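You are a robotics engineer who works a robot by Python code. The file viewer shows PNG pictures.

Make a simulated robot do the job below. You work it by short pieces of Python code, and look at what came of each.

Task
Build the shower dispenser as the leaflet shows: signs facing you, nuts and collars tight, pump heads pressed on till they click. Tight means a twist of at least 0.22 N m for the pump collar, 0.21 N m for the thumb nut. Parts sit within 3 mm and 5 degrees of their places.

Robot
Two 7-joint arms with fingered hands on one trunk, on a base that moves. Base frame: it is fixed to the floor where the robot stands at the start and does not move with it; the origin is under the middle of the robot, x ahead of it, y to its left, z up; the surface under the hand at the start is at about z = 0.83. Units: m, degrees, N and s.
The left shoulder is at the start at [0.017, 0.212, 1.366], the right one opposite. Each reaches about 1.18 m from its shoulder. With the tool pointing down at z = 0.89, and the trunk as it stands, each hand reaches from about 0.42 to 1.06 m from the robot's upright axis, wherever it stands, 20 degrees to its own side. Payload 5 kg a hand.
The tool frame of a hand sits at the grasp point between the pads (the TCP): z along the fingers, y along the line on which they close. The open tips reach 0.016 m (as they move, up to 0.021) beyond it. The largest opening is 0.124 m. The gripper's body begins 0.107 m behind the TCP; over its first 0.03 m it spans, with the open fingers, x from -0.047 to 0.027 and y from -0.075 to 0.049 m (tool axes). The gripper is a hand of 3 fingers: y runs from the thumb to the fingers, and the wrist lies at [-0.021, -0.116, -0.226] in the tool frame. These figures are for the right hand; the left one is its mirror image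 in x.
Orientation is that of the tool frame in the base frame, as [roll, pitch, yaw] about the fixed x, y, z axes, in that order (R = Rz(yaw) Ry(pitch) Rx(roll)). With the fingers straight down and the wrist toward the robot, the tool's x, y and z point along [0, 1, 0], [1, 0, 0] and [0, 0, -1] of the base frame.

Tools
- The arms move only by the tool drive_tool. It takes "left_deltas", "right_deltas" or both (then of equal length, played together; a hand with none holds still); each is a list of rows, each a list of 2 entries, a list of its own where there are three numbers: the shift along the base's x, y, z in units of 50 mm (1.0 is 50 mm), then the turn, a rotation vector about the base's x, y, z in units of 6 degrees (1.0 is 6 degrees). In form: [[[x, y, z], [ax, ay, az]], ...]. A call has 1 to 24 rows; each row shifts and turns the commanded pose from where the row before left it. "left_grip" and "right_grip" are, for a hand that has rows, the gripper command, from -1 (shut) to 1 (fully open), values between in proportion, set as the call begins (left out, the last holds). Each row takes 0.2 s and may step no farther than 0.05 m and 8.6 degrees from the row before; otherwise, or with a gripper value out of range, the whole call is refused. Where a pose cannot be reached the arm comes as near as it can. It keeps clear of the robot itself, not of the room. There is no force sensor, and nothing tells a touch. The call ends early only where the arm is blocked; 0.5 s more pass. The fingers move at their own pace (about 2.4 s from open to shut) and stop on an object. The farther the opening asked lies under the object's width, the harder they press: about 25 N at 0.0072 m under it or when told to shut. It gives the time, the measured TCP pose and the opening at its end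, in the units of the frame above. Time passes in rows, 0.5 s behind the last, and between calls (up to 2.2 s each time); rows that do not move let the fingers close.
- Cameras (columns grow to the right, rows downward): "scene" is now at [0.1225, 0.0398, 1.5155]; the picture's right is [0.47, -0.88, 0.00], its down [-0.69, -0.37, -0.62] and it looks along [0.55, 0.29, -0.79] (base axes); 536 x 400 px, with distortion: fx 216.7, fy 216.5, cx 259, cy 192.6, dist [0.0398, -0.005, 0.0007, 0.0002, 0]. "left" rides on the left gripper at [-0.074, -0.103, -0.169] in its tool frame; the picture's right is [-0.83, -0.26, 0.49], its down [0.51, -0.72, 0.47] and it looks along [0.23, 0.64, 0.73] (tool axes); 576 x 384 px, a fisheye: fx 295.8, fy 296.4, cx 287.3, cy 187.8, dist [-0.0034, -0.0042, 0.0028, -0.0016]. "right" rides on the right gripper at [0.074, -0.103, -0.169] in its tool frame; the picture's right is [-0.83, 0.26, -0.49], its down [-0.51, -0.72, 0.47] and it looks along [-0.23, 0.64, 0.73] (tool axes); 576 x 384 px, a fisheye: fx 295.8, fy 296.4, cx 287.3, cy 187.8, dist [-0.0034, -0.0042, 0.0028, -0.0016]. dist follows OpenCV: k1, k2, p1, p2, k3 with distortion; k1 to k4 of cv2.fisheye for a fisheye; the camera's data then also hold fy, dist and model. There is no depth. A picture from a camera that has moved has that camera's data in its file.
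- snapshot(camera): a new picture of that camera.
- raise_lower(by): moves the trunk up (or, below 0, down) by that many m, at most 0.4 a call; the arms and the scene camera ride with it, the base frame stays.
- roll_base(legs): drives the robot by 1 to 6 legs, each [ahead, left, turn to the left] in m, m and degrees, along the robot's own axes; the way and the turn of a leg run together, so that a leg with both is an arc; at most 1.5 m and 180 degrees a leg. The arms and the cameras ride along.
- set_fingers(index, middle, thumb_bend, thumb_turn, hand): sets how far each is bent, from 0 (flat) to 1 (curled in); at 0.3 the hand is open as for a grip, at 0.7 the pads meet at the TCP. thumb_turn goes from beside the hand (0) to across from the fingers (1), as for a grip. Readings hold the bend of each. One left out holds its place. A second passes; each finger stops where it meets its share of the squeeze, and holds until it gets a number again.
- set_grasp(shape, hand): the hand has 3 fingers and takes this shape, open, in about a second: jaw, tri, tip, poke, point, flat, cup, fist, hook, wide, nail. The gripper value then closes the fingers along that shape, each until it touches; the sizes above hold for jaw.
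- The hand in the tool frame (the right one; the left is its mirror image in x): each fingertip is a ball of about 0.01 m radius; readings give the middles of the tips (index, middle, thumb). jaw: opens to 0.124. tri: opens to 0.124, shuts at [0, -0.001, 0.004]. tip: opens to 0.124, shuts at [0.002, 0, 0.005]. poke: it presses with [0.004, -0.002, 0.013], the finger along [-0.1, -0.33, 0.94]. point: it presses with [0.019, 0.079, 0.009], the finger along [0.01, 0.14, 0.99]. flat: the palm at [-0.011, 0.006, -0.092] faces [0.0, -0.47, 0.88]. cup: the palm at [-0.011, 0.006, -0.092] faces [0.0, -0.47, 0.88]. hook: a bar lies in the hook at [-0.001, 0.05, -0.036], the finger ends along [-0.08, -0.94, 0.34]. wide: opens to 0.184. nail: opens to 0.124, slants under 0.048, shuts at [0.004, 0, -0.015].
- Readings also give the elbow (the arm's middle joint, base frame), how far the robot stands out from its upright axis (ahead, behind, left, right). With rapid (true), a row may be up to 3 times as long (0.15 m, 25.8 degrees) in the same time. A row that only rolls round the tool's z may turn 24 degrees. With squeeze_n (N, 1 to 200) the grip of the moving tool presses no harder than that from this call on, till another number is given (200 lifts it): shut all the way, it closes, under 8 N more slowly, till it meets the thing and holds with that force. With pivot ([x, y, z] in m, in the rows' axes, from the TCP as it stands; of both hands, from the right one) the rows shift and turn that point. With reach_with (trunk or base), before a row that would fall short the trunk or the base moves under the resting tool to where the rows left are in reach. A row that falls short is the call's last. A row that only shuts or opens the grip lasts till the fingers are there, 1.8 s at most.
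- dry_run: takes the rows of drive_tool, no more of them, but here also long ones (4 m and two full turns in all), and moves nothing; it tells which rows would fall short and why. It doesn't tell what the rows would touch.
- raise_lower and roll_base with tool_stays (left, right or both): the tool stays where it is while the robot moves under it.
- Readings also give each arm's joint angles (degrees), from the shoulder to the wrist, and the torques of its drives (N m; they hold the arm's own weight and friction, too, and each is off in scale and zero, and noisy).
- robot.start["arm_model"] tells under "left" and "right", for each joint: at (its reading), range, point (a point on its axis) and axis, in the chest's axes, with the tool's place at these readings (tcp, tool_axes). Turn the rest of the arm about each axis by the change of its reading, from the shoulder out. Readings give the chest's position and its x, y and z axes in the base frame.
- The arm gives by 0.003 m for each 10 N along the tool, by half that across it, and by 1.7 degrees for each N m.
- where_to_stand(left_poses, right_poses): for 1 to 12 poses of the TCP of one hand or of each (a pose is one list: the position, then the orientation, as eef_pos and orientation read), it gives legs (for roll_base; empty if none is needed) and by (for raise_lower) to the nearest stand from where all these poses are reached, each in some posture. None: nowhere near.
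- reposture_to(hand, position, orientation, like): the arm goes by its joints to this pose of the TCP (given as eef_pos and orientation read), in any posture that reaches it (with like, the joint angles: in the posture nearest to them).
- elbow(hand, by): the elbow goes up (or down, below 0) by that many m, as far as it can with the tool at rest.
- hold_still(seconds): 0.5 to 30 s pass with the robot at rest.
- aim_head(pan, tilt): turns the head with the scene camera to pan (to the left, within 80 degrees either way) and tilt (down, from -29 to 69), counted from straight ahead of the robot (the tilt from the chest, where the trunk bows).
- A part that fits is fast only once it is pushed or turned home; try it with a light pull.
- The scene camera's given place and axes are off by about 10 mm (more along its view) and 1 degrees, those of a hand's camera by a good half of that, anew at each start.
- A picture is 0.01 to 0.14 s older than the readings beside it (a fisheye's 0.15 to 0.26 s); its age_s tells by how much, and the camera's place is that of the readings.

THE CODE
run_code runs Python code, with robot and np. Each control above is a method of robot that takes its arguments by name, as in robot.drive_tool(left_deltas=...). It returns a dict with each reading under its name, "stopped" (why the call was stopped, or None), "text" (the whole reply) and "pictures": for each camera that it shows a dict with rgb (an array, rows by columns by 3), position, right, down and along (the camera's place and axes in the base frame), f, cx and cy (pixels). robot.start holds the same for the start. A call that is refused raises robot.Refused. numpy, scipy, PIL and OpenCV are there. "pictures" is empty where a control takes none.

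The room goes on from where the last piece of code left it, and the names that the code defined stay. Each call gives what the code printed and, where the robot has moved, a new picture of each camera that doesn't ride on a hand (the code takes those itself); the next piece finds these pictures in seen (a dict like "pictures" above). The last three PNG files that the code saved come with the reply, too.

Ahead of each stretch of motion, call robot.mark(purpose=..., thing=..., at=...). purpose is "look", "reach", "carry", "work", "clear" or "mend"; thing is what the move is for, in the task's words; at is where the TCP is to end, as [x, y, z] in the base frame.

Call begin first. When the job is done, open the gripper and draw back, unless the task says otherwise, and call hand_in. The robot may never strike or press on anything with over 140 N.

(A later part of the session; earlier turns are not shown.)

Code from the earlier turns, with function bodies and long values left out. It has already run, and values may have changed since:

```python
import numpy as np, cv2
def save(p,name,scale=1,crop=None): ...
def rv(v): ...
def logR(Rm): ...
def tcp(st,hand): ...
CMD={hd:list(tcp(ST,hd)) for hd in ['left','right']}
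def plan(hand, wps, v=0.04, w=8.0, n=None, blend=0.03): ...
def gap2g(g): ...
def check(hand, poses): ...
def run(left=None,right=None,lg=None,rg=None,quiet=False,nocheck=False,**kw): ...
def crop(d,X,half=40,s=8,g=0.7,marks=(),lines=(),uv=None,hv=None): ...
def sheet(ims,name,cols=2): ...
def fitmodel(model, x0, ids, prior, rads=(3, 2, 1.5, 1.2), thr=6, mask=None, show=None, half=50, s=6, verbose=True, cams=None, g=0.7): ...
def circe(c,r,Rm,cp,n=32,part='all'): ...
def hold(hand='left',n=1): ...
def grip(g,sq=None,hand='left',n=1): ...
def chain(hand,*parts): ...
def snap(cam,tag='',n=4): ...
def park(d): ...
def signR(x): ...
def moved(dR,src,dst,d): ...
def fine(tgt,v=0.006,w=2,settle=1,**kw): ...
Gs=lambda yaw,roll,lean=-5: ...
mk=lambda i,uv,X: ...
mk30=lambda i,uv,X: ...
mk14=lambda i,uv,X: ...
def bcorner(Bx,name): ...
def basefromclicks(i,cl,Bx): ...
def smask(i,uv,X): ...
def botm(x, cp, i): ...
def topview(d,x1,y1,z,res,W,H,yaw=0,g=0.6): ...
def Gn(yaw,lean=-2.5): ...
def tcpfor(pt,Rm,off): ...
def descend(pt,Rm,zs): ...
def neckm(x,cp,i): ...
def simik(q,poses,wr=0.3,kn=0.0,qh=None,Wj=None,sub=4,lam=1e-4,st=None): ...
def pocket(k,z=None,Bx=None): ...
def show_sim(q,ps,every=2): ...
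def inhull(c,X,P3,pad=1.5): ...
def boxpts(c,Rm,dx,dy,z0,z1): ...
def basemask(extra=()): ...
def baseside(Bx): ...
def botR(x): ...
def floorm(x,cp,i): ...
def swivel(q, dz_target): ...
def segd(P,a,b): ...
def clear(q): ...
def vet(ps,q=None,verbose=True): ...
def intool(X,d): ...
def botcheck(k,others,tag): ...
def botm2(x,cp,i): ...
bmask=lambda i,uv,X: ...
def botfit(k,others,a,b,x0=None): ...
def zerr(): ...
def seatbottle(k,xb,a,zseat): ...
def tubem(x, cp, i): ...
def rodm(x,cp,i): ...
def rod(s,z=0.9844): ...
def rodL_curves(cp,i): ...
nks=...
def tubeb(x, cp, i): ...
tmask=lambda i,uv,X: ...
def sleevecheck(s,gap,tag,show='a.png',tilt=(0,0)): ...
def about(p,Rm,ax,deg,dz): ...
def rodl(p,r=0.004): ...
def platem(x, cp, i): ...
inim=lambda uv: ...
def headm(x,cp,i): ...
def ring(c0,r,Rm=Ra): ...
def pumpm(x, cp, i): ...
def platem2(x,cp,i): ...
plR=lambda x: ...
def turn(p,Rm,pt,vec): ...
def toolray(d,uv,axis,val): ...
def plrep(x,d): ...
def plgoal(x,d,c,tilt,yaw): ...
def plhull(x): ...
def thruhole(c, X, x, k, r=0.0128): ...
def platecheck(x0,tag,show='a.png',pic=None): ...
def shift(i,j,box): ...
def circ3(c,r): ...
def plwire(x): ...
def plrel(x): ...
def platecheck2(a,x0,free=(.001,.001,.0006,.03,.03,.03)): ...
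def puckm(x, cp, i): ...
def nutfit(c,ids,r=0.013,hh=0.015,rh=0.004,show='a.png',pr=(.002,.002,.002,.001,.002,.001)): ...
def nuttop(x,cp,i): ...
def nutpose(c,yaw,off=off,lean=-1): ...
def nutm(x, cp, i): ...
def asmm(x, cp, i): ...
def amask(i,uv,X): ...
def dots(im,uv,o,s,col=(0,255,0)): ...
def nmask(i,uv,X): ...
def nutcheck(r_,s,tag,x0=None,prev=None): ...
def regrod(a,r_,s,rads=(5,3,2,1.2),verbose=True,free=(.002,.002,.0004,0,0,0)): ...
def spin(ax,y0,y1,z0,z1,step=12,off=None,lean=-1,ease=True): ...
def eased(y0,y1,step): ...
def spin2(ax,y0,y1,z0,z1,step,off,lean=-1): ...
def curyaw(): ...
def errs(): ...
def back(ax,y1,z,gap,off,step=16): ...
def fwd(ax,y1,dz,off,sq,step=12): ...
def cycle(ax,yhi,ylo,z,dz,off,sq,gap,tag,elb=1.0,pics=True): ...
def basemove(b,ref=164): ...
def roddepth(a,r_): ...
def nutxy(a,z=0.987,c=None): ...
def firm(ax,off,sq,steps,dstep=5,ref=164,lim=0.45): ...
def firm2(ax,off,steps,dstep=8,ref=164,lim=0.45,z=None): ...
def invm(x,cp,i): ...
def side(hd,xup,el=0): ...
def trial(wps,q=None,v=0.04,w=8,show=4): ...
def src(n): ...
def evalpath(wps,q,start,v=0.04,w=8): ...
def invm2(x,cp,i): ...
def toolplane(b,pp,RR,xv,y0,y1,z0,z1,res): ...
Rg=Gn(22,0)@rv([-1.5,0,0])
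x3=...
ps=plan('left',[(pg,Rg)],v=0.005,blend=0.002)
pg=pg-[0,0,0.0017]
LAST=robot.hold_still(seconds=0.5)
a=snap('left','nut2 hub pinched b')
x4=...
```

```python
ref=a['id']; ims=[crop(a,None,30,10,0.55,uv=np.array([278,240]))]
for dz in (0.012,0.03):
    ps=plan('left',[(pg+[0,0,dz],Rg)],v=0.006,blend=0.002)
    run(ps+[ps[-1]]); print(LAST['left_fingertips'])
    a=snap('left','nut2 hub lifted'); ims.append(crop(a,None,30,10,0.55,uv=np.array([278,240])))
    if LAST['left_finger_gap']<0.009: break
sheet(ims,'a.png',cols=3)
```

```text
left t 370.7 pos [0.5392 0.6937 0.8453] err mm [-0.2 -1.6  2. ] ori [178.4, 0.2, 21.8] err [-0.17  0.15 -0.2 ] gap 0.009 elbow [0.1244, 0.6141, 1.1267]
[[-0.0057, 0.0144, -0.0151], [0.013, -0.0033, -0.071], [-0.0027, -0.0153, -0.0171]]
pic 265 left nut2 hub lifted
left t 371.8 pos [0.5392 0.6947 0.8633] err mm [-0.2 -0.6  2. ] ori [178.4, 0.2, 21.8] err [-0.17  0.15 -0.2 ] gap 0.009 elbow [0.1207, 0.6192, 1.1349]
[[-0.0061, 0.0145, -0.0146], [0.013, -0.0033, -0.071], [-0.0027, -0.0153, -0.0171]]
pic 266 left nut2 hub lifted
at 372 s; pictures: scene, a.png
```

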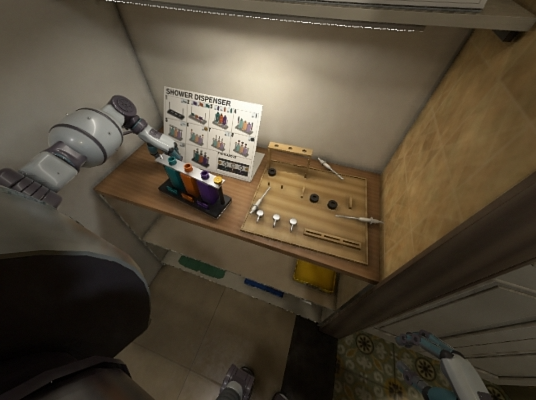

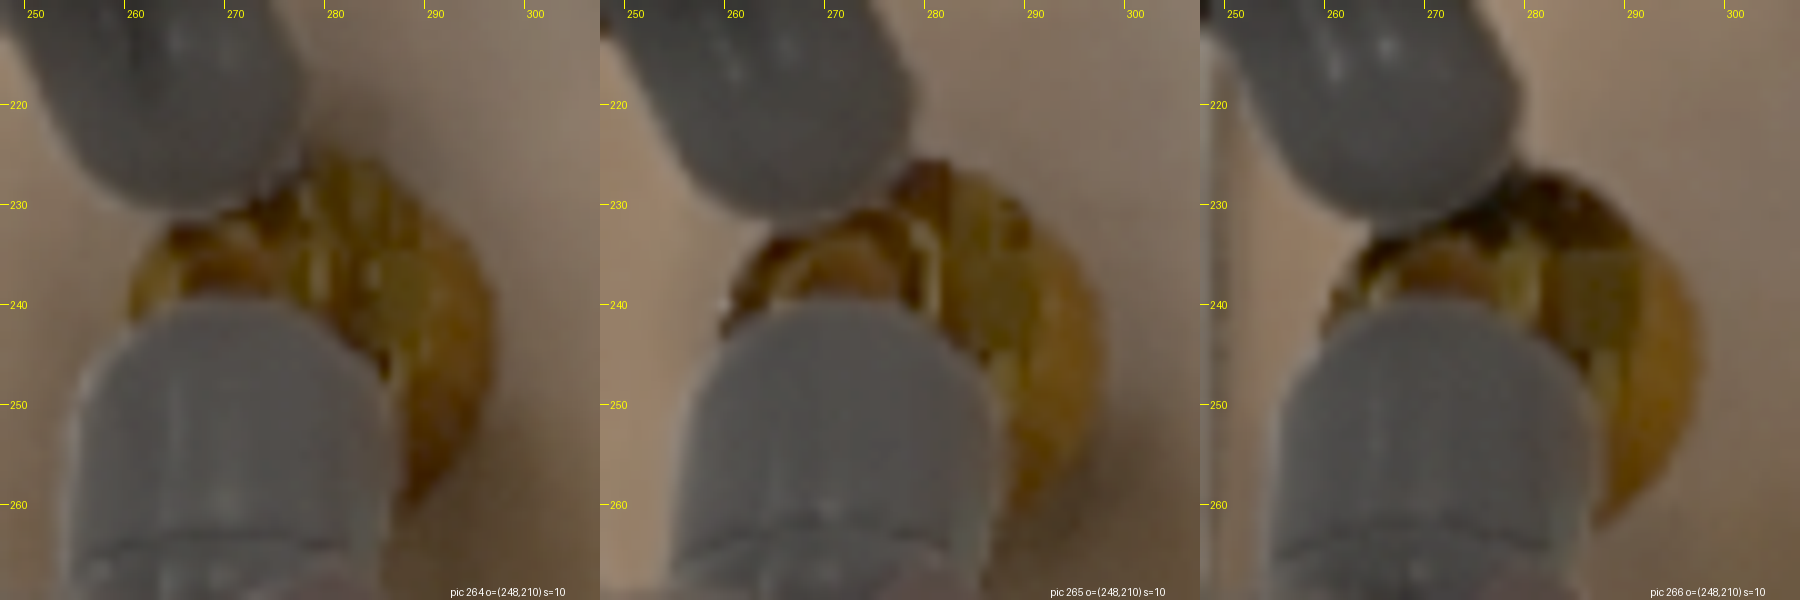

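```python
ps=plan('left',[(np.r_[0.536,0.69,0.97],Rg),(np.r_[0.528,0.678,1.012],Rg)],v=0.016,blend=0.02)
if vet(ps):
    run(ps); print(LAST['left_fingertips'])
    a=snap('left','nut2 hub high'); ims.append(crop(a,None,30,10,0.55,uv=np.array([278,240])))
sheet(ims[1:],'a.png',cols=3)
```

```text
rows 13 clear asm/shelf/wall/table [0.096 0.078 0.047 0.156] err 0.0 margin [ 87.  80. 142.  58.  61.  24.  79.] end [ 21.  67.   3.  75. 103. -91. -80.] [0.09 0.65 1.19]
left t 374.7 pos [0.528  0.6781 1.0138] err mm [0.  0.1 1.8] ori [178.5, 0.0, 21.6] err [-0.  -0.  -0.4] gap 0.0089 elbow [0.0857, 0.6543, 1.194]
[[-0.0061, 0.0145, -0.0146], [0.013, -0.0033, -0.071], [-0.0036, -0.0158, -0.0171]]
pic 267 left nut2 hub high
at 375 s; pictures: scene, a.png
```

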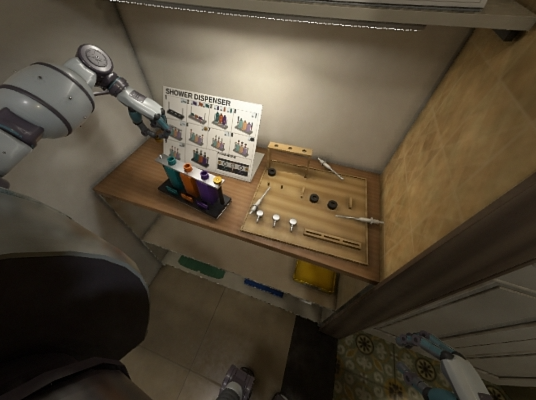

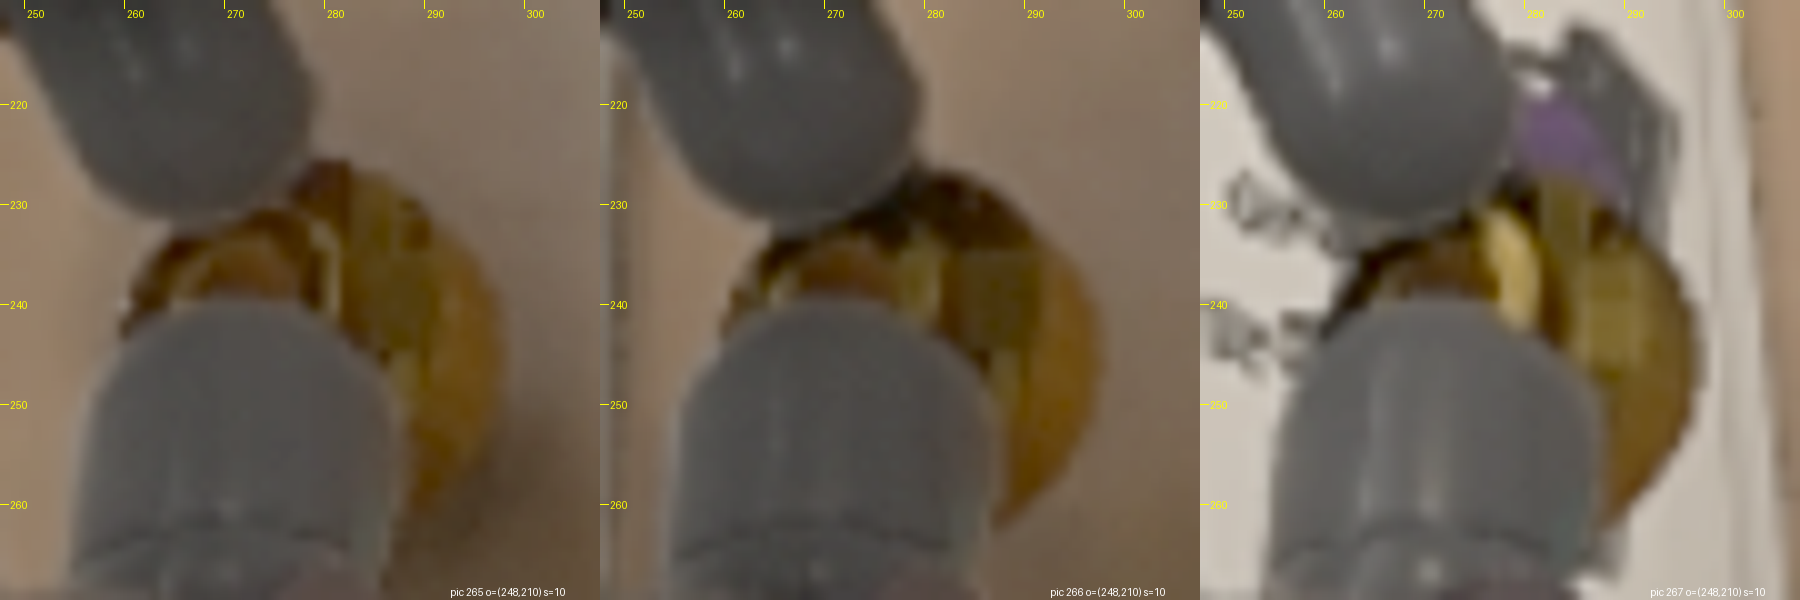

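```python
nk=nks[1][:3].copy(); offi=np.array([-0.004,-0.001,0.0047]); Rn=Gn(55,0)@rv([-1.5,0,0])
pn=tcpfor(nk,Rn,offi)+[-0.0003,0.001,-0.002]
robot.mark(purpose='mend',thing='thumb nut',at=pn.tolist())
ps=chain('left',([(np.r_[0.515,0.58,1.012],Gn(40,0)@rv([-1.5,0,0])),(pn+[0,0,0.02],Rn),(pn+[0,0,0.008],Rn)],dict(v=0.017,w=4,blend=0.015)),([(pn,Rn)],dict(v=0.004,blend=0.001)))
if vet(ps):
    run(ps+[ps[-1]]); print(LAST['left_fingertips'])
    a=snap('left','nut2 on neck'); b=park(snap('right','nut2 on neck'))
    sheet([crop(a,None,60,7,0.55,uv=np.array([285,250]),lines=[circ3(nk,0.0124)]),crop(b,nk+[0,0,0.01],25,16,0.6)],'a.png')
```

```text
rows 16 clear asm/shelf/wall/table [0.159 0.079 0.066 0.261] err 0.0 margin [ 55.  79. 120.  31.  61.  25.  93.] end [-11.  59.  26. 113.  82. -68. -30.] [-0.04  0.63  1.14]
left t 378.5 pos [0.4839 0.5203 0.9945] err mm [ 1.2 -0.3  4.3] ori [178.3, 0.1, 54.7] err [-0.2  -0.11 -0.3 ] gap 0.01 elbow [-0.0425, 0.6342, 1.1431]
[[-0.0062, 0.0137, -0.0151], [0.013, -0.0033, -0.071], [-0.0036, -0.0158, -0.0171]]
pic 268 left nut2 on neck
pic 269 right nut2 on neck
at 379 s; pictures: scene, a.png
```

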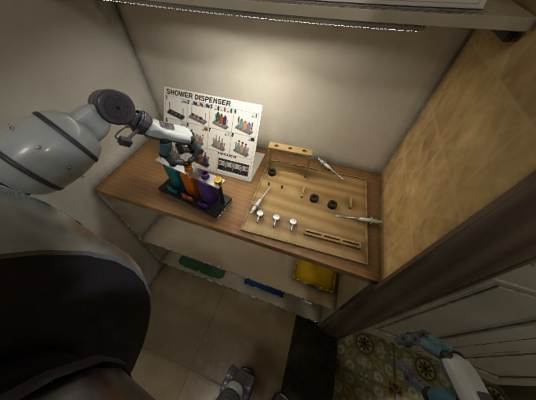

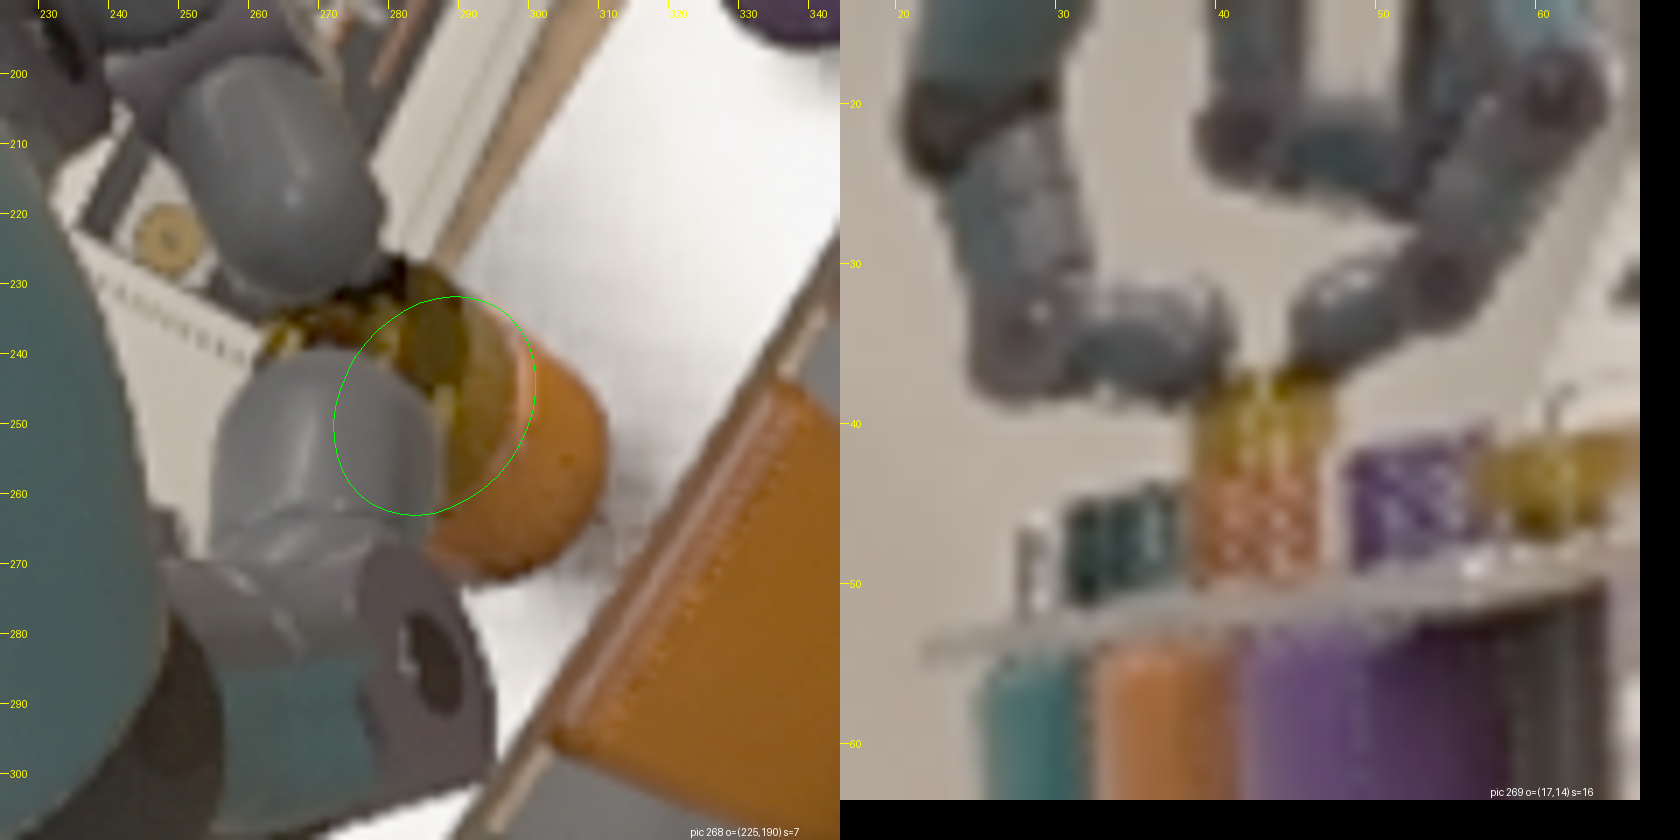

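```python
robot.mark(purpose='mend',thing='thumb nut',at=(pn+[0,0,0.035]).tolist())
run([(pn+[0,0,0.002],Rn)],quiet=True)
run(hold('left',3),lg=gap2g(0.026),nocheck=True); print(LAST['left_fingertips'])
ps=plan('left',[(pn+[0,0,0.015],Rn),(pn+[-0.005,0,0.036],Gn(70,0))],v=0.012,blend=0.005)
run(ps+[ps[-1]])
a=snap('left','nut2 on neck free'); b=park(snap('right','nut2 on neck free'))
def invn(x,cp,i):
    b0=np.array(x[:3]); I=np.eye(3)
    L=[circe(b0+[0,0,x[5]],0.0134,I,cp,40),circe(b0,0.0134,I,cp,40,'near'),circe(b0+[0,0,x[3]],x[4],I,cp,24),circe(b0+[0,0,x[3]],0.0041,I,cp,14)]
    return L
x6=fitmodel(invn,np.r_[nk+[0.0015,0.002,0],0.016,0.007,0.010],[a['id']],[.003,.003,0,0.001,0,0.0005],rads=(3,2,1.5,1),thr=3,show=True,half=30,s=13,g=0.7)
sheet(fitmodel.ims+[crop(b,nk+[0,0,0.01],20,19,0.6,lines=[circ3(x6[:3],0.0134),circ3(x6[:3]+[0,0,x6[5]],0.0134),circ3(x6[:3]+[0,0,x6[3]],0.007)])],'a.png'); save(a,'b.png',2)
```

```text
left t 380.5 pos [0.4839 0.5215 0.9945] err mm [1.2 0.9 2.3] ori [178.3, 0.1, 54.6] err [-0.2  -0.11 -0.4 ] gap 0.0282 elbow [-0.0422, 0.6312, 1.1377]
[[-0.0036, 0.0233, -0.0152], [0.0129, -0.005, -0.0574], [-0.003, -0.0243, -0.0164]]
left t 382.0 pos [0.4779 0.5193 1.0296] err mm [ 0.2 -1.3  3.4] ori [180.0, 0.1, 69.9] err [-0.09  0.03 -0.1 ] gap 0.0282 elbow [-0.0512, 0.6319, 1.1481]
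pic 270 left nut2 on neck free
pic 271 right nut2 on neck free
fit [0.4838 0.519  0.9875 0.0161 0.007  0.0101] 
 sd [0.0001 0.0001 0.     0.0004 0.     0.0003] n [79] med px 0.29
at 382 s; pictures: scene, a.png, b.png
```

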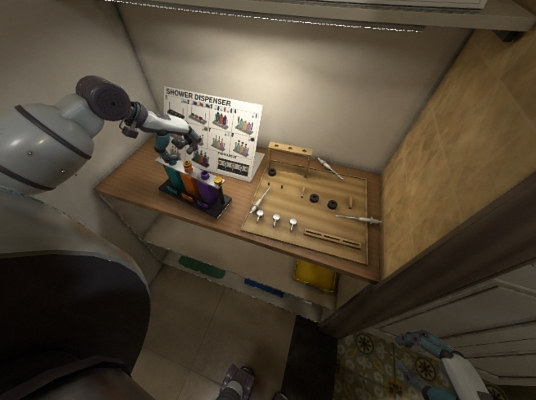

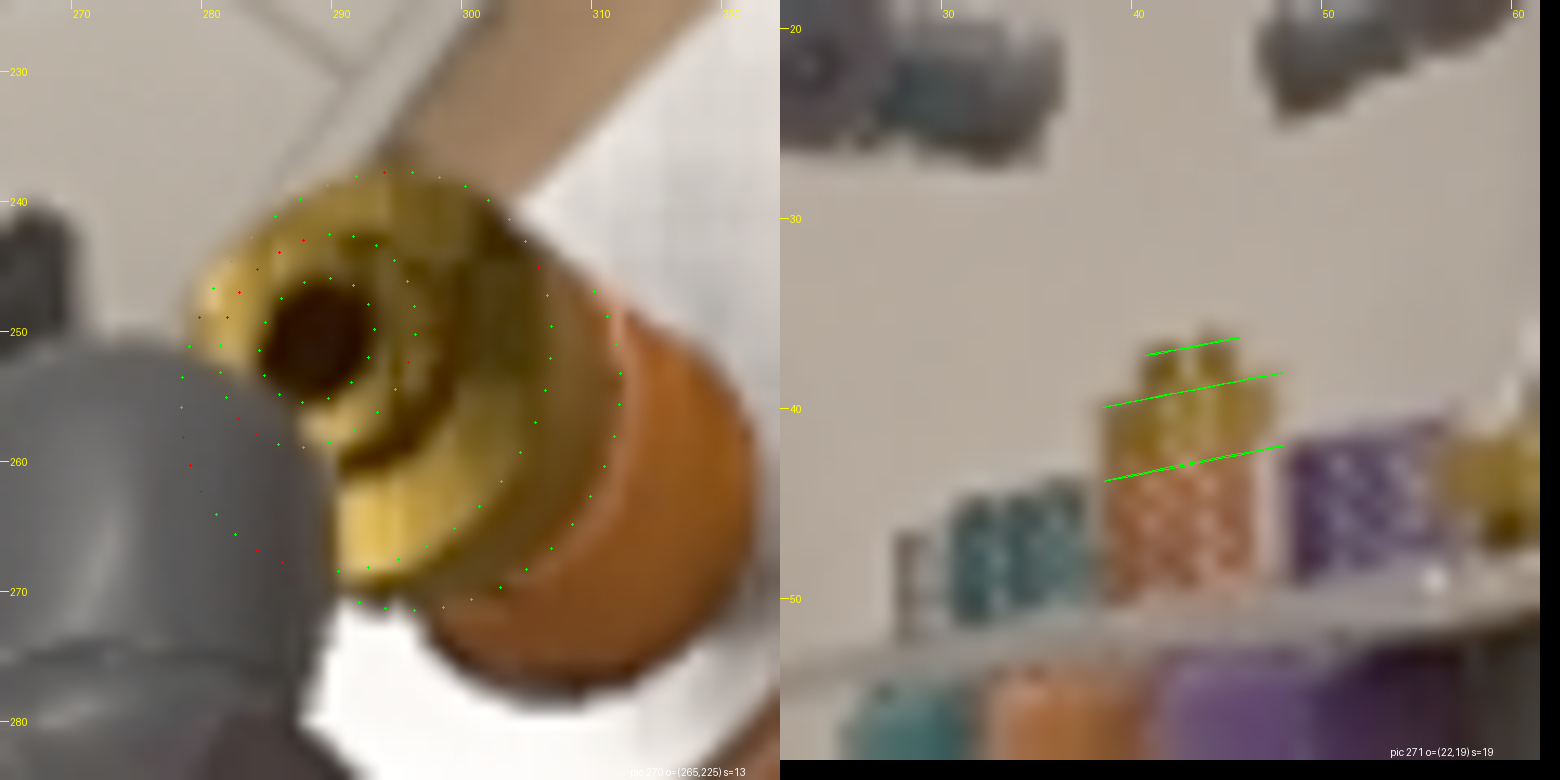

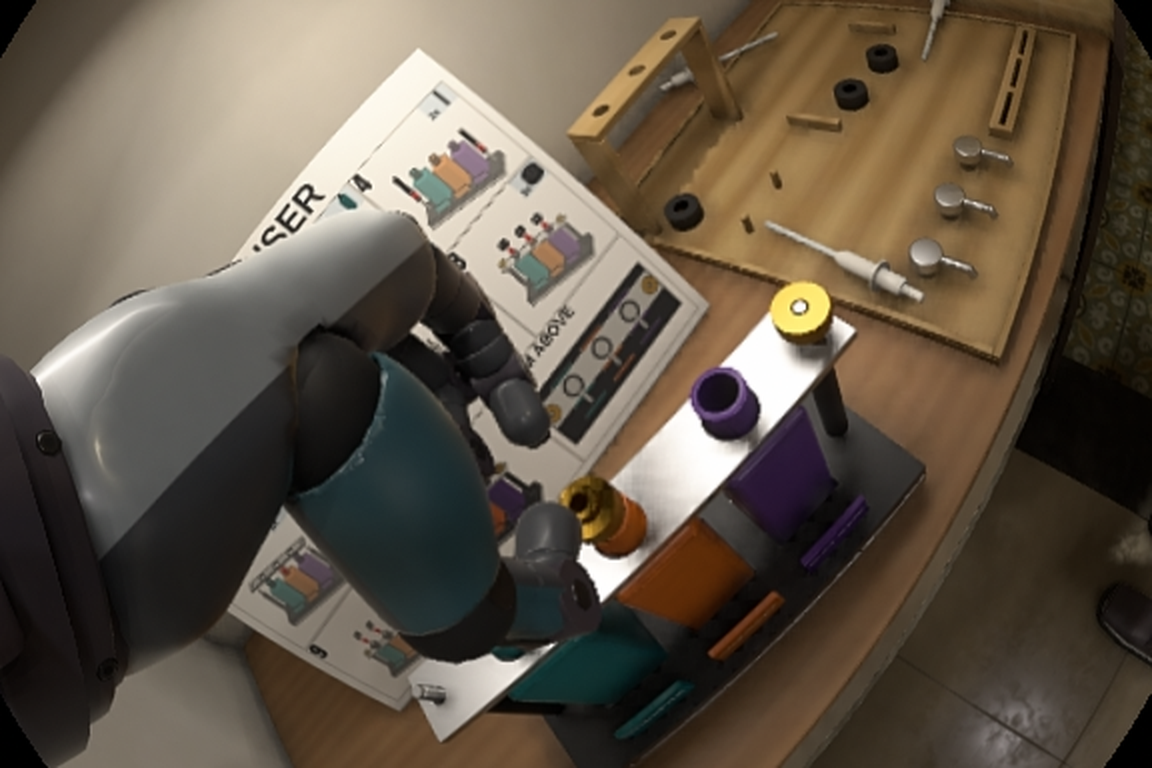

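```python
nc=np.array([0.4832,0.5190,0.9926]); offt=np.array([-0.002,0,0.004])
def flipwps(hA,eA,hB,eB,hM,pm):
    R1=side(hA,False,eA); R2=side(hB,True,eB); RM=rv([0,0,hM])@rv([0,-pm,0])@Gn(90,0)
    p1=tcpfor(nc,R1,offt); p2=tcpfor(nk+[0,0,0.005],R2,offt); d1=R1[:,2]; d2=side(hB,True)[:,2]
    return R1,R2,RM,p1,p2,[(p1-0.04*d1+[0,0,0.02],R1),(p1-0.03*d1,R1),(p1,R1),(p1+[0,0,0.04],R1),(p1+[0.01,0,0.06],RM),(p2+[0,0,0.04],R2),(p2,R2),(p2+[0,0,0.03]-0.01*d2,R2),(nk+[0,0,0.05],Gn(90,-1))]
for prm in ((0,15,0,-7,0,55),(-8,15,-5,-7,-10,55),(-8,20,0,-10,-15,50),(-8,15,5,-7,-20,60),(0,20,5,-10,-20,50)):
    R1,R2,RM,p1,p2,W=flipwps(*prm); r_,Q=evalpath(W,LAST['left_joint angles'],CMD['left']); print(prm,r_)
R1,R2,RM,p1,p2,W=flipwps(-8,15,-5,-7,-10,55); o=trial(W,show=4)
ps=plan('left',W[:2],v=0.04,w=8,blend=0.02); print(check('left',ps))
```

```text
(0, 15, 0, -7, 0, 55) {'marg': np.float64(0.0), 'q6': np.float64(1.0), 'elb': (np.float64(0.9), np.float64(1.31)), 'err': np.float64(0.0), 'cl': array([0.15, 0.2 , 0.06, 0.1 ]), 'trav': np.float64(1034.0), 'n': 61}
(-8, 15, -5, -7, -10, 55) {'marg': np.float64(6.0), 'q6': np.float64(2.0), 'elb': (np.float64(0.9), np.float64(1.26)), 'err': np.float64(0.0), 'cl': array([0.14, 0.2 , 0.06, 0.09]), 'trav': np.float64(1054.0), 'n': 60}
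(-8, 20, 0, -10, -15, 50) {'marg': np.float64(8.0), 'q6': np.float64(0.0), 'elb': (np.float64(0.89), np.float64(1.26)), 'err': np.float64(0.0), 'cl': array([0.15, 0.2 , 0.08, 0.09]), 'trav': np.float64(1117.0), 'n': 60}
(-8, 15, 5, -7, -20, 60) {'marg': np.float64(6.0), 'q6': np.float64(3.0), 'elb': (np.float64(0.9), np.float64(1.24)), 'err': np.float64(0.0), 'cl': array([0.16, 0.2 , 0.07, 0.11]), 'trav': np.float64(1072.0), 'n': 60}
(0, 20, 5, -10, -20, 50) {'marg': np.float64(1.0), 'q6': np.float64(2.0), 'elb': (np.float64(0.9), np.float64(1.27)), 'err': np.float64(0.0), 'cl': array([0.15, 0.2 , 0.07, 0.1 ]), 'trav': np.float64(1160.0), 'n': 62}
0 [0.477 0.521 1.026] [-15.  57.  33. 120.  72. -69.  -7.] elb [-0.06  0.62  1.13] err 0.0 marg 24.0 [0.2  0.2  0.12 0.29]
4 [0.467 0.522 1.025] [-17.  39.  41. 123.  67. -60.   7.] elb [-0.12  0.53  1.03] err 0.0 marg 21.0 [0.2  0.29 0.2  0.26]
8 [0.457 0.523 1.024] [-14.  20.  44. 128.  57. -52.  23.] elb [-0.14  0.4   0.95] err 0.0 marg 16.0 [0.21 0.38 0.25 0.23]
12 [0.447 0.524 1.023] [ -8.  -2.  48. 132.  43. -47.  39.] elb [-0.1   0.22  0.9 ] err 0.0 marg 12.0 [0.21 0.44 0.32 0.21]
16 [0.474 0.52  0.998] [  3. -17.  49. 130.  31. -41.  47.] elb [-0.02  0.1   0.9 ] err 0.0 marg 6.0 [0.17 0.44 0.38 0.15]
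20 [0.481 0.52  1.037] [ -6.  -3.  43. 129.  40. -32.  34.] elb [-0.09  0.21  0.9 ] err 0.0 marg 15.0 [0.18 0.43 0.34 0.17]
24 [0.485 0.52  1.044] [-24.  24.  33. 124.  54.  -8.  16.] elb [-0.2   0.42  0.99] err 0.0 marg 20.0 [0.18 0.42 0.29 0.16]
28 [0.488 0.52  1.051] [-42.  50.  32. 121.  49.  11.  12.] elb [-0.19  0.59  1.16] err 0.0 marg 23.0 [0.18 0.39 0.12 0.18]
32 [0.485 0.519 1.047] [-45.  55.  31. 117.  33.  26.  -0.] elb [-0.18  0.61  1.19] err 0.0 marg 21.0 [0.17 0.4  0.11 0.16]
36 [0.481 0.518 1.041] [-43.  56.  28. 112.  17.  38. -16.] elb [-0.17  0.62  1.19] err 0.0 marg 23.0 [0.16 0.41 0.1  0.13]
40 [0.477 0.517 1.035] [-41.  57.  27. 107.   1.  47. -33.] elb [-0.15  0.62  1.19] err 0.0 marg 25.0 [0.15 0.41 0.1  0.12]
44 [0.467 0.518 1.025] [-45.  56.  29. 111.   2.  40. -32.] elb [-0.17  0.62  1.19] err 0.0 marg 21.0 [0.17 0.42 0.1  0.13]
48 [0.471 0.518 1.029] [-50.  54.  35. 124.  15.  11. -18.] elb [-0.19  0.61  1.21] err 0.0 marg 16.0 [0.19 0.4  0.1  0.19]
52 [0.474 0.517 1.032] [-48.  57.  40. 131.  29. -20.  -2.] elb [-0.17  0.63  1.21] err 0.0 marg 13.0 [0.2  0.34 0.09 0.25]
56 [0.478 0.517 1.035] [-42.  65.  43. 130.  46. -45.  17.] elb [-0.11  0.66  1.24] err 0.0 marg 14.0 [0.21 0.26 0.07 0.3 ]
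59 [0.48  0.517 1.038] [-40.  72.  43. 126.  59. -56.  28.] elb [-0.06  0.67  1.27] err 0.0 marg 18.0 [0.22 0.21 0.06 0.33]
(True, 'every row is in reach')
at 382 s; pictures: scene
```

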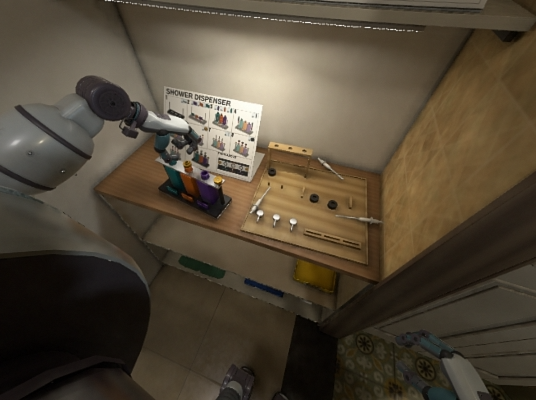

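```python
best=[]
for hA in (-18,-25,-32):
  for hM,pm in ((-25,55),(-35,50),(-25,40)):
    for hB in (-12,-3):
        prm=(hA,18,hB,-8,hM,pm)
        R1,R2,RM,p1,p2,W=flipwps(*prm); r_,Q=evalpath(W,LAST['left_joint angles'],CMD['left']); print(prm,{k:(float(v) if np.isscalar(v) else np.array(v)) for k,v in r_.items()})
```

```text
(-18, 18, -12, -8, -25, 55) {'marg': 2.0, 'q6': 16.0, 'elb': array([0.89, 1.13]), 'err': 0.0, 'cl': array([0.13, 0.2 , 0.12, 0.08]), 'trav': 1208.0, 'n': 60.0}
(-18, 18, -3, -8, -25, 55) {'marg': 2.0, 'q6': 16.0, 'elb': array([0.89, 1.13]), 'err': 0.0, 'cl': array([0.15, 0.2 , 0.12, 0.09]), 'trav': 1175.0, 'n': 59.0}
(-18, 18, -12, -8, -35, 50) {'marg': 2.0, 'q6': 25.0, 'elb': array([0.89, 1.13]), 'err': 0.0, 'cl': array([0.13, 0.2 , 0.12, 0.08]), 'trav': 1174.0, 'n': 61.0}
(-18, 18, -3, -8, -35, 50) {'marg': 2.0, 'q6': 25.0, 'elb': array([0.89, 1.13]), 'err': 0.0, 'cl': array([0.14, 0.2 , 0.12, 0.09]), 'trav': 1152.0, 'n': 60.0}
(-18, 18, -12, -8, -25, 40) {'marg': 0.0, 'q6': 29.0, 'elb': array([0.89, 1.13]), 'err': 0.0, 'cl': array([0.13, 0.2 , 0.12, 0.08]), 'trav': 1191.0, 'n': 61.0}
(-18, 18, -3, -8, -25, 40) {'marg': 0.0, 'q6': 30.0, 'elb': array([0.89, 1.13]), 'err': 0.0, 'cl': array([0.15, 0.2 , 0.12, 0.09]), 'trav': 1161.0, 'n': 60.0}
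(-25, 18, -12, -8, -25, 55) {'marg': 2.0, 'q6': 29.0, 'elb': array([0.9 , 1.13]), 'err': 0.0, 'cl': array([0.13, 0.2 , 0.12, 0.08]), 'trav': 1088.0, 'n': 59.0}
(-25, 18, -3, -8, -25, 55) {'marg': 2.0, 'q6': 29.0, 'elb': array([0.9 , 1.13]), 'err': 0.0, 'cl': array([0.15, 0.2 , 0.12, 0.09]), 'trav': 1058.0, 'n': 58.0}
(-25, 18, -12, -8, -35, 50) {'marg': 3.0, 'q6': 34.0, 'elb': array([0.9 , 1.13]), 'err': 0.0, 'cl': array([0.13, 0.2 , 0.12, 0.08]), 'trav': 1078.0, 'n': 60.0}
(-25, 18, -3, -8, -35, 50) {'marg': 3.0, 'q6': 34.0, 'elb': array([0.9 , 1.13]), 'err': 0.0, 'cl': array([0.14, 0.2 , 0.12, 0.09]), 'trav': 1054.0, 'n': 59.0}
(-25, 18, -12, -8, -25, 40) {'marg': 1.0, 'q6': 37.0, 'elb': array([0.9 , 1.13]), 'err': 0.0, 'cl': array([0.13, 0.2 , 0.12, 0.08]), 'trav': 1099.0, 'n': 60.0}
(-25, 18, -3, -8, -25, 40) {'marg': 1.0, 'q6': 37.0, 'elb': array([0.9 , 1.13]), 'err': 0.0, 'cl': array([0.15, 0.2 , 0.12, 0.09]), 'trav': 1070.0, 'n': 59.0}
(-32, 18, -12, -8, -25, 55) {'marg': 3.0, 'q6': 37.0, 'elb': array([0.91, 1.13]), 'err': 0.0, 'cl': array([0.13, 0.2 , 0.11, 0.08]), 'trav': 1007.0, 'n': 58.0}
(-32, 18, -3, -8, -25, 55) {'marg': 3.0, 'q6': 37.0, 'elb': array([0.9 , 1.13]), 'err': 0.0, 'cl': array([0.15, 0.2 , 0.12, 0.09]), 'trav': 975.0, 'n': 57.0}
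(-32, 18, -12, -8, -35, 50) {'marg': 3.0, 'q6': 40.0, 'elb': array([0.9 , 1.13]), 'err': 0.0, 'cl': array([0.13, 0.2 , 0.11, 0.08]), 'trav': 1005.0, 'n': 59.0}
(-32, 18, -3, -8, -35, 50) {'marg': 3.0, 'q6': 40.0, 'elb': array([0.9 , 1.13]), 'err': 0.0, 'cl': array([0.14, 0.2 , 0.11, 0.09]), 'trav': 980.0, 'n': 58.0}
(-32, 18, -12, -8, -25, 40) {'marg': 1.0, 'q6': 42.0, 'elb': array([0.91, 1.13]), 'err': 0.0, 'cl': array([0.13, 0.2 , 0.11, 0.08]), 'trav': 1026.0, 'n': 59.0}
(-32, 18, -3, -8, -25, 40) {'marg': 1.0, 'q6': 42.0, 'elb': array([0.91, 1.13]), 'err': 0.0, 'cl': array([0.15, 0.2 , 0.11, 0.09]), 'trav': 996.0, 'n': 58.0}
at 382 s; pictures: none, as the robot has not moved
```

```python
R1,R2,RM,p1,p2,W=flipwps(-28,18,-5,-8,-28,55); o=trial(W,show=5)
d1=R1[:,2]
robot.mark(purpose='mend',thing='thumb nut',at=p1.tolist())
LAST=robot.set_grasp(shape='tip',hand='left'); print(LAST['left_fingertips'])
ps=plan('left',[(np.r_[0.455,0.53,1.05],rv(logR(R1@CMD['left'][1].T)*0.45)@CMD['left'][1]),(p1-0.045*d1+[0,0,0.02],R1),(p1-0.03*d1+[0,0,0.004],R1)],v=0.03,w=8,blend=0.015)
if vet(ps):
    run(ps+[ps[-1]],lg=gap2g(0.042),squeeze_n=8); print(LAST['left_fingertips'],LAST['left_joint angles'])
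    a=snap('left','nut2 side pre'); b=park(snap('right','nut2 side pre')); save(a,'a.png',2)
    sheet([crop(b,nk+[-0.03,0,0.01],40,10,0.6)],'b.png')
```

```text
0 [0.477 0.521 1.026] [-15.  57.  32. 119.  72. -69.  -8.] elb [-0.06  0.62  1.13] err 0.0 marg 25.0 [0.2  0.2  0.12 0.29]
5 [0.464 0.528 1.025] [-16.  37.  42. 121.  72. -61.   9.] elb [-0.12  0.52  1.03] err 0.0 marg 23.0 [0.2  0.3  0.21 0.25]
10 [0.452 0.535 1.025] [-14.  17.  47. 124.  65. -51.  31.] elb [-0.14  0.37  0.94] err 0.0 marg 20.0 [0.21 0.4  0.23 0.21]
15 [0.479 0.521 1.022] [ -6.   3.  46. 126.  51. -49.  46.] elb [-0.09  0.27  0.9 ] err 0.0 marg 18.0 [0.18 0.41 0.29 0.18]
20 [0.483 0.521 1.04 ] [-13.  16.  42. 119.  87. -35.  -6.] elb [-0.14  0.37  0.94] err 0.0 marg 25.0 [0.17 0.41 0.24 0.16]
25 [0.488 0.521 1.049] [ -7.  21.  45. 112. 107. -54. -53.] elb [-0.09  0.4   0.94] err 0.0 marg 32.0 [0.15 0.37 0.18 0.16]
30 [0.486 0.52  1.047] [ -3.  19.  48. 110. 110. -67. -93.] elb [-0.06  0.39  0.93] err 0.0 marg 34.0 [0.15 0.37 0.17 0.15]
35 [0.48  0.518 1.04 ] [  -0.   14.   50.  109.  112.  -78. -135.] elb [-0.04  0.35  0.91] err 0.0 marg 35.0 [0.15 0.39 0.17 0.13]
40 [0.472 0.518 1.007] [   1.   11.   51.  104.  110.  -87. -169.] elb [-0.03  0.33  0.91] err 0.0 marg 3.0 [0.14 0.43 0.17 0.09]
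45 [0.47  0.518 1.028] [  -4.    7.   51.  121.   93.  -67. -126.] elb [-0.07  0.3   0.9 ] err 0.0 marg 23.0 [0.19 0.41 0.23 0.18]
50 [0.474 0.517 1.032] [  1.   9.  47. 131.  56. -72. -69.] elb [-0.03  0.32  0.9 ] err 0.0 marg 13.0 [0.2  0.34 0.29 0.22]
55 [0.479 0.517 1.036] [  15.   16.   41.  129.   35. -100.  -28.] elb [0.08 0.36 0.92] err 0.0 marg 15.0 [0.19 0.24 0.3  0.18]
57 [0.48  0.517 1.038] [  19.   17.   39.  126.   32. -109.  -20.] elb [0.12 0.38 0.93] err 0.0 marg 6.0 [0.18 0.21 0.3  0.16]
[[0.0004, 0.0693, 0.0026], [0.0129, -0.005, -0.0574], [-0.0011, -0.0707, 0.0033]]
rows 15 clear asm/shelf/wall/table [0.203 0.196 0.115 0.179] err 0.0 margin [ 50.  26.  98.  17.  90.  46. 129.] end [ -9.   3.  48. 125.  57. -47.  42.] [-0.12  0.27  0.91]
left t 386.6 pos [0.4554 0.5335 1.0063] err mm [ 1.3 -1.   1.1] ori [179.4, 72.3, 151.6] err [ 0.02 -0.35  0.17] gap 0.0431 elbow [-0.1617, 0.3213, 0.9339]
[[-0.0002, 0.0305, 0.0048], [0.0129, -0.005, -0.0574], [0.0001, -0.0321, 0.004]] [-15.8, 10.5, 42.7, 125.5, 54.6, -37.7, 51.8]
pic 272 left nut2 side pre
pic 273 right nut2 side pre
at 387 s; pictures: scene, a.png, b.png
```

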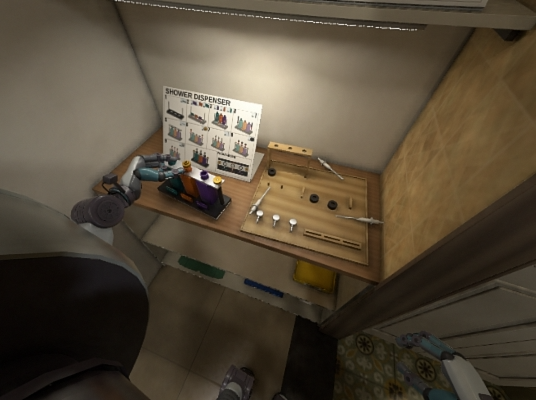

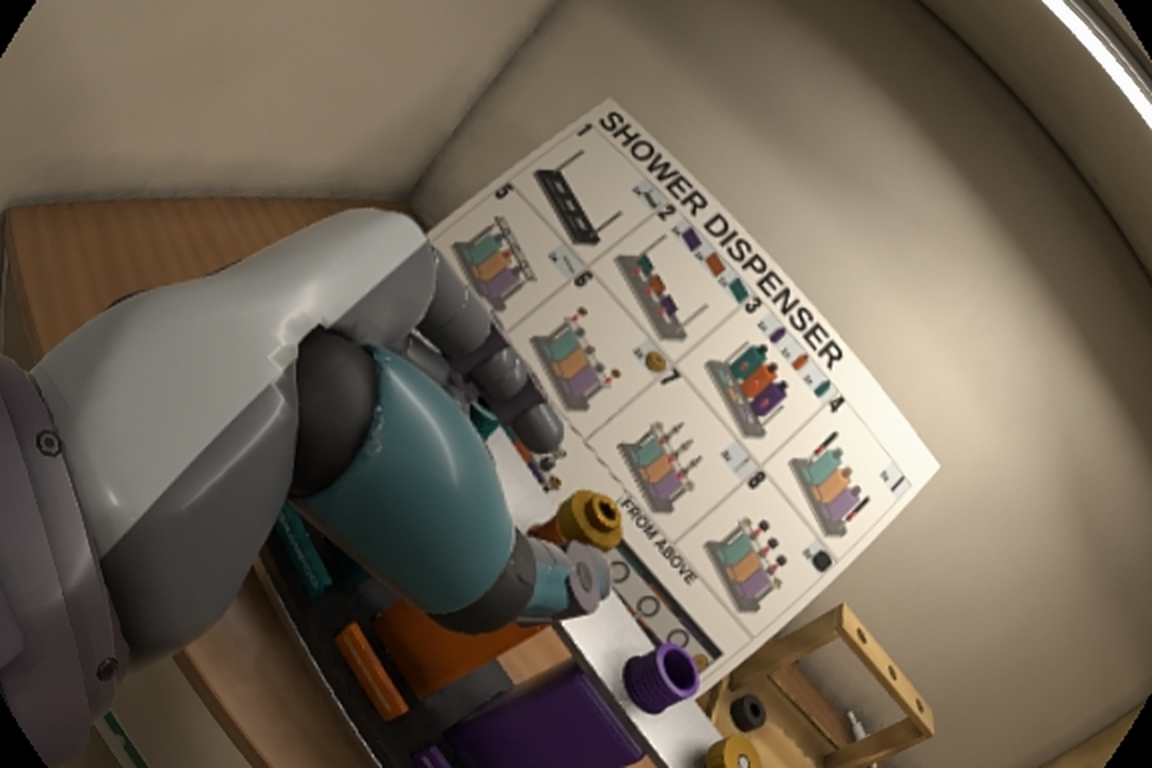

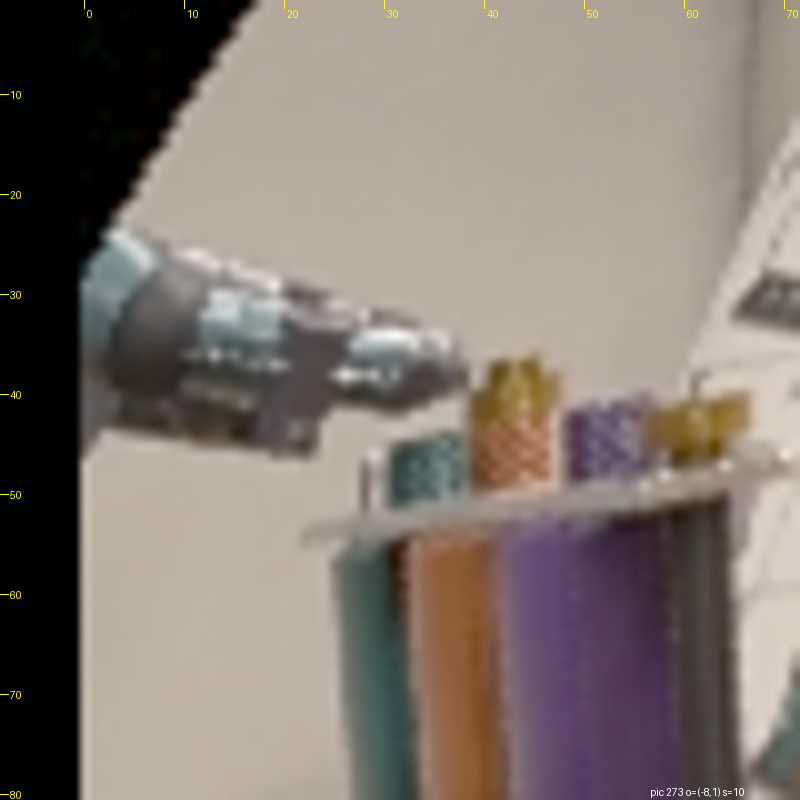

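```python
x7=fitmodel(invn,np.r_[nc[:2],0.9875,0.0163,0.007,0.0102],[a['id']],[.003,.003,0,0,0,0],rads=(4,3,2,1.5,1),thr=3,mask=lambda i,uv,X:uv[:,1]<269,show=True,half=30,s=13,g=0.7); ims=fitmodel.ims
print('in tool',intool(x7[:3]+[0,0,0.0051],a))
xp=fitmodel(neckm,nks[2],[a['id']],[.003,.003,0,0,0],rads=(4,3,2,1.5,1),thr=3,show=True,half=30,s=13,g=0.7); ims+=fitmodel.ims
print(xp-nks[2])
pp,RR=tcp(LAST,'left'); T=[pp+RR@np.array(t) for t in LAST['left_fingertips']]
ims.append(crop(b,nk+[-0.02,0,0.01],20,19,0.6,marks=T,lines=[circ3(x7[:3],0.0134),circ3(x7[:3]+[0,0,x7[5]],0.0134)]))
ims.append(crop(a,None,50,7,0.6,uv=np.array([285,245]),marks=T))
sheet(ims,'a.png')
```

```text
fit [0.4837 0.5182 0.9875 0.0163 0.007  0.0102] 
 sd [0.0002 0.0002 0.     0.     0.     0.    ] n [72] med px 0.39
in tool [ 0.0032 -0.0008  0.0348]
fit [0.4825 0.4456 0.9875 0.0095 0.0124] 
 sd [0.0001 0.0001 0.     0.     0.    ] n [43] med px 0.08
[ 0.0024 -0.0001  0.      0.      0.    ]
at 387 s; pictures: a.png
```

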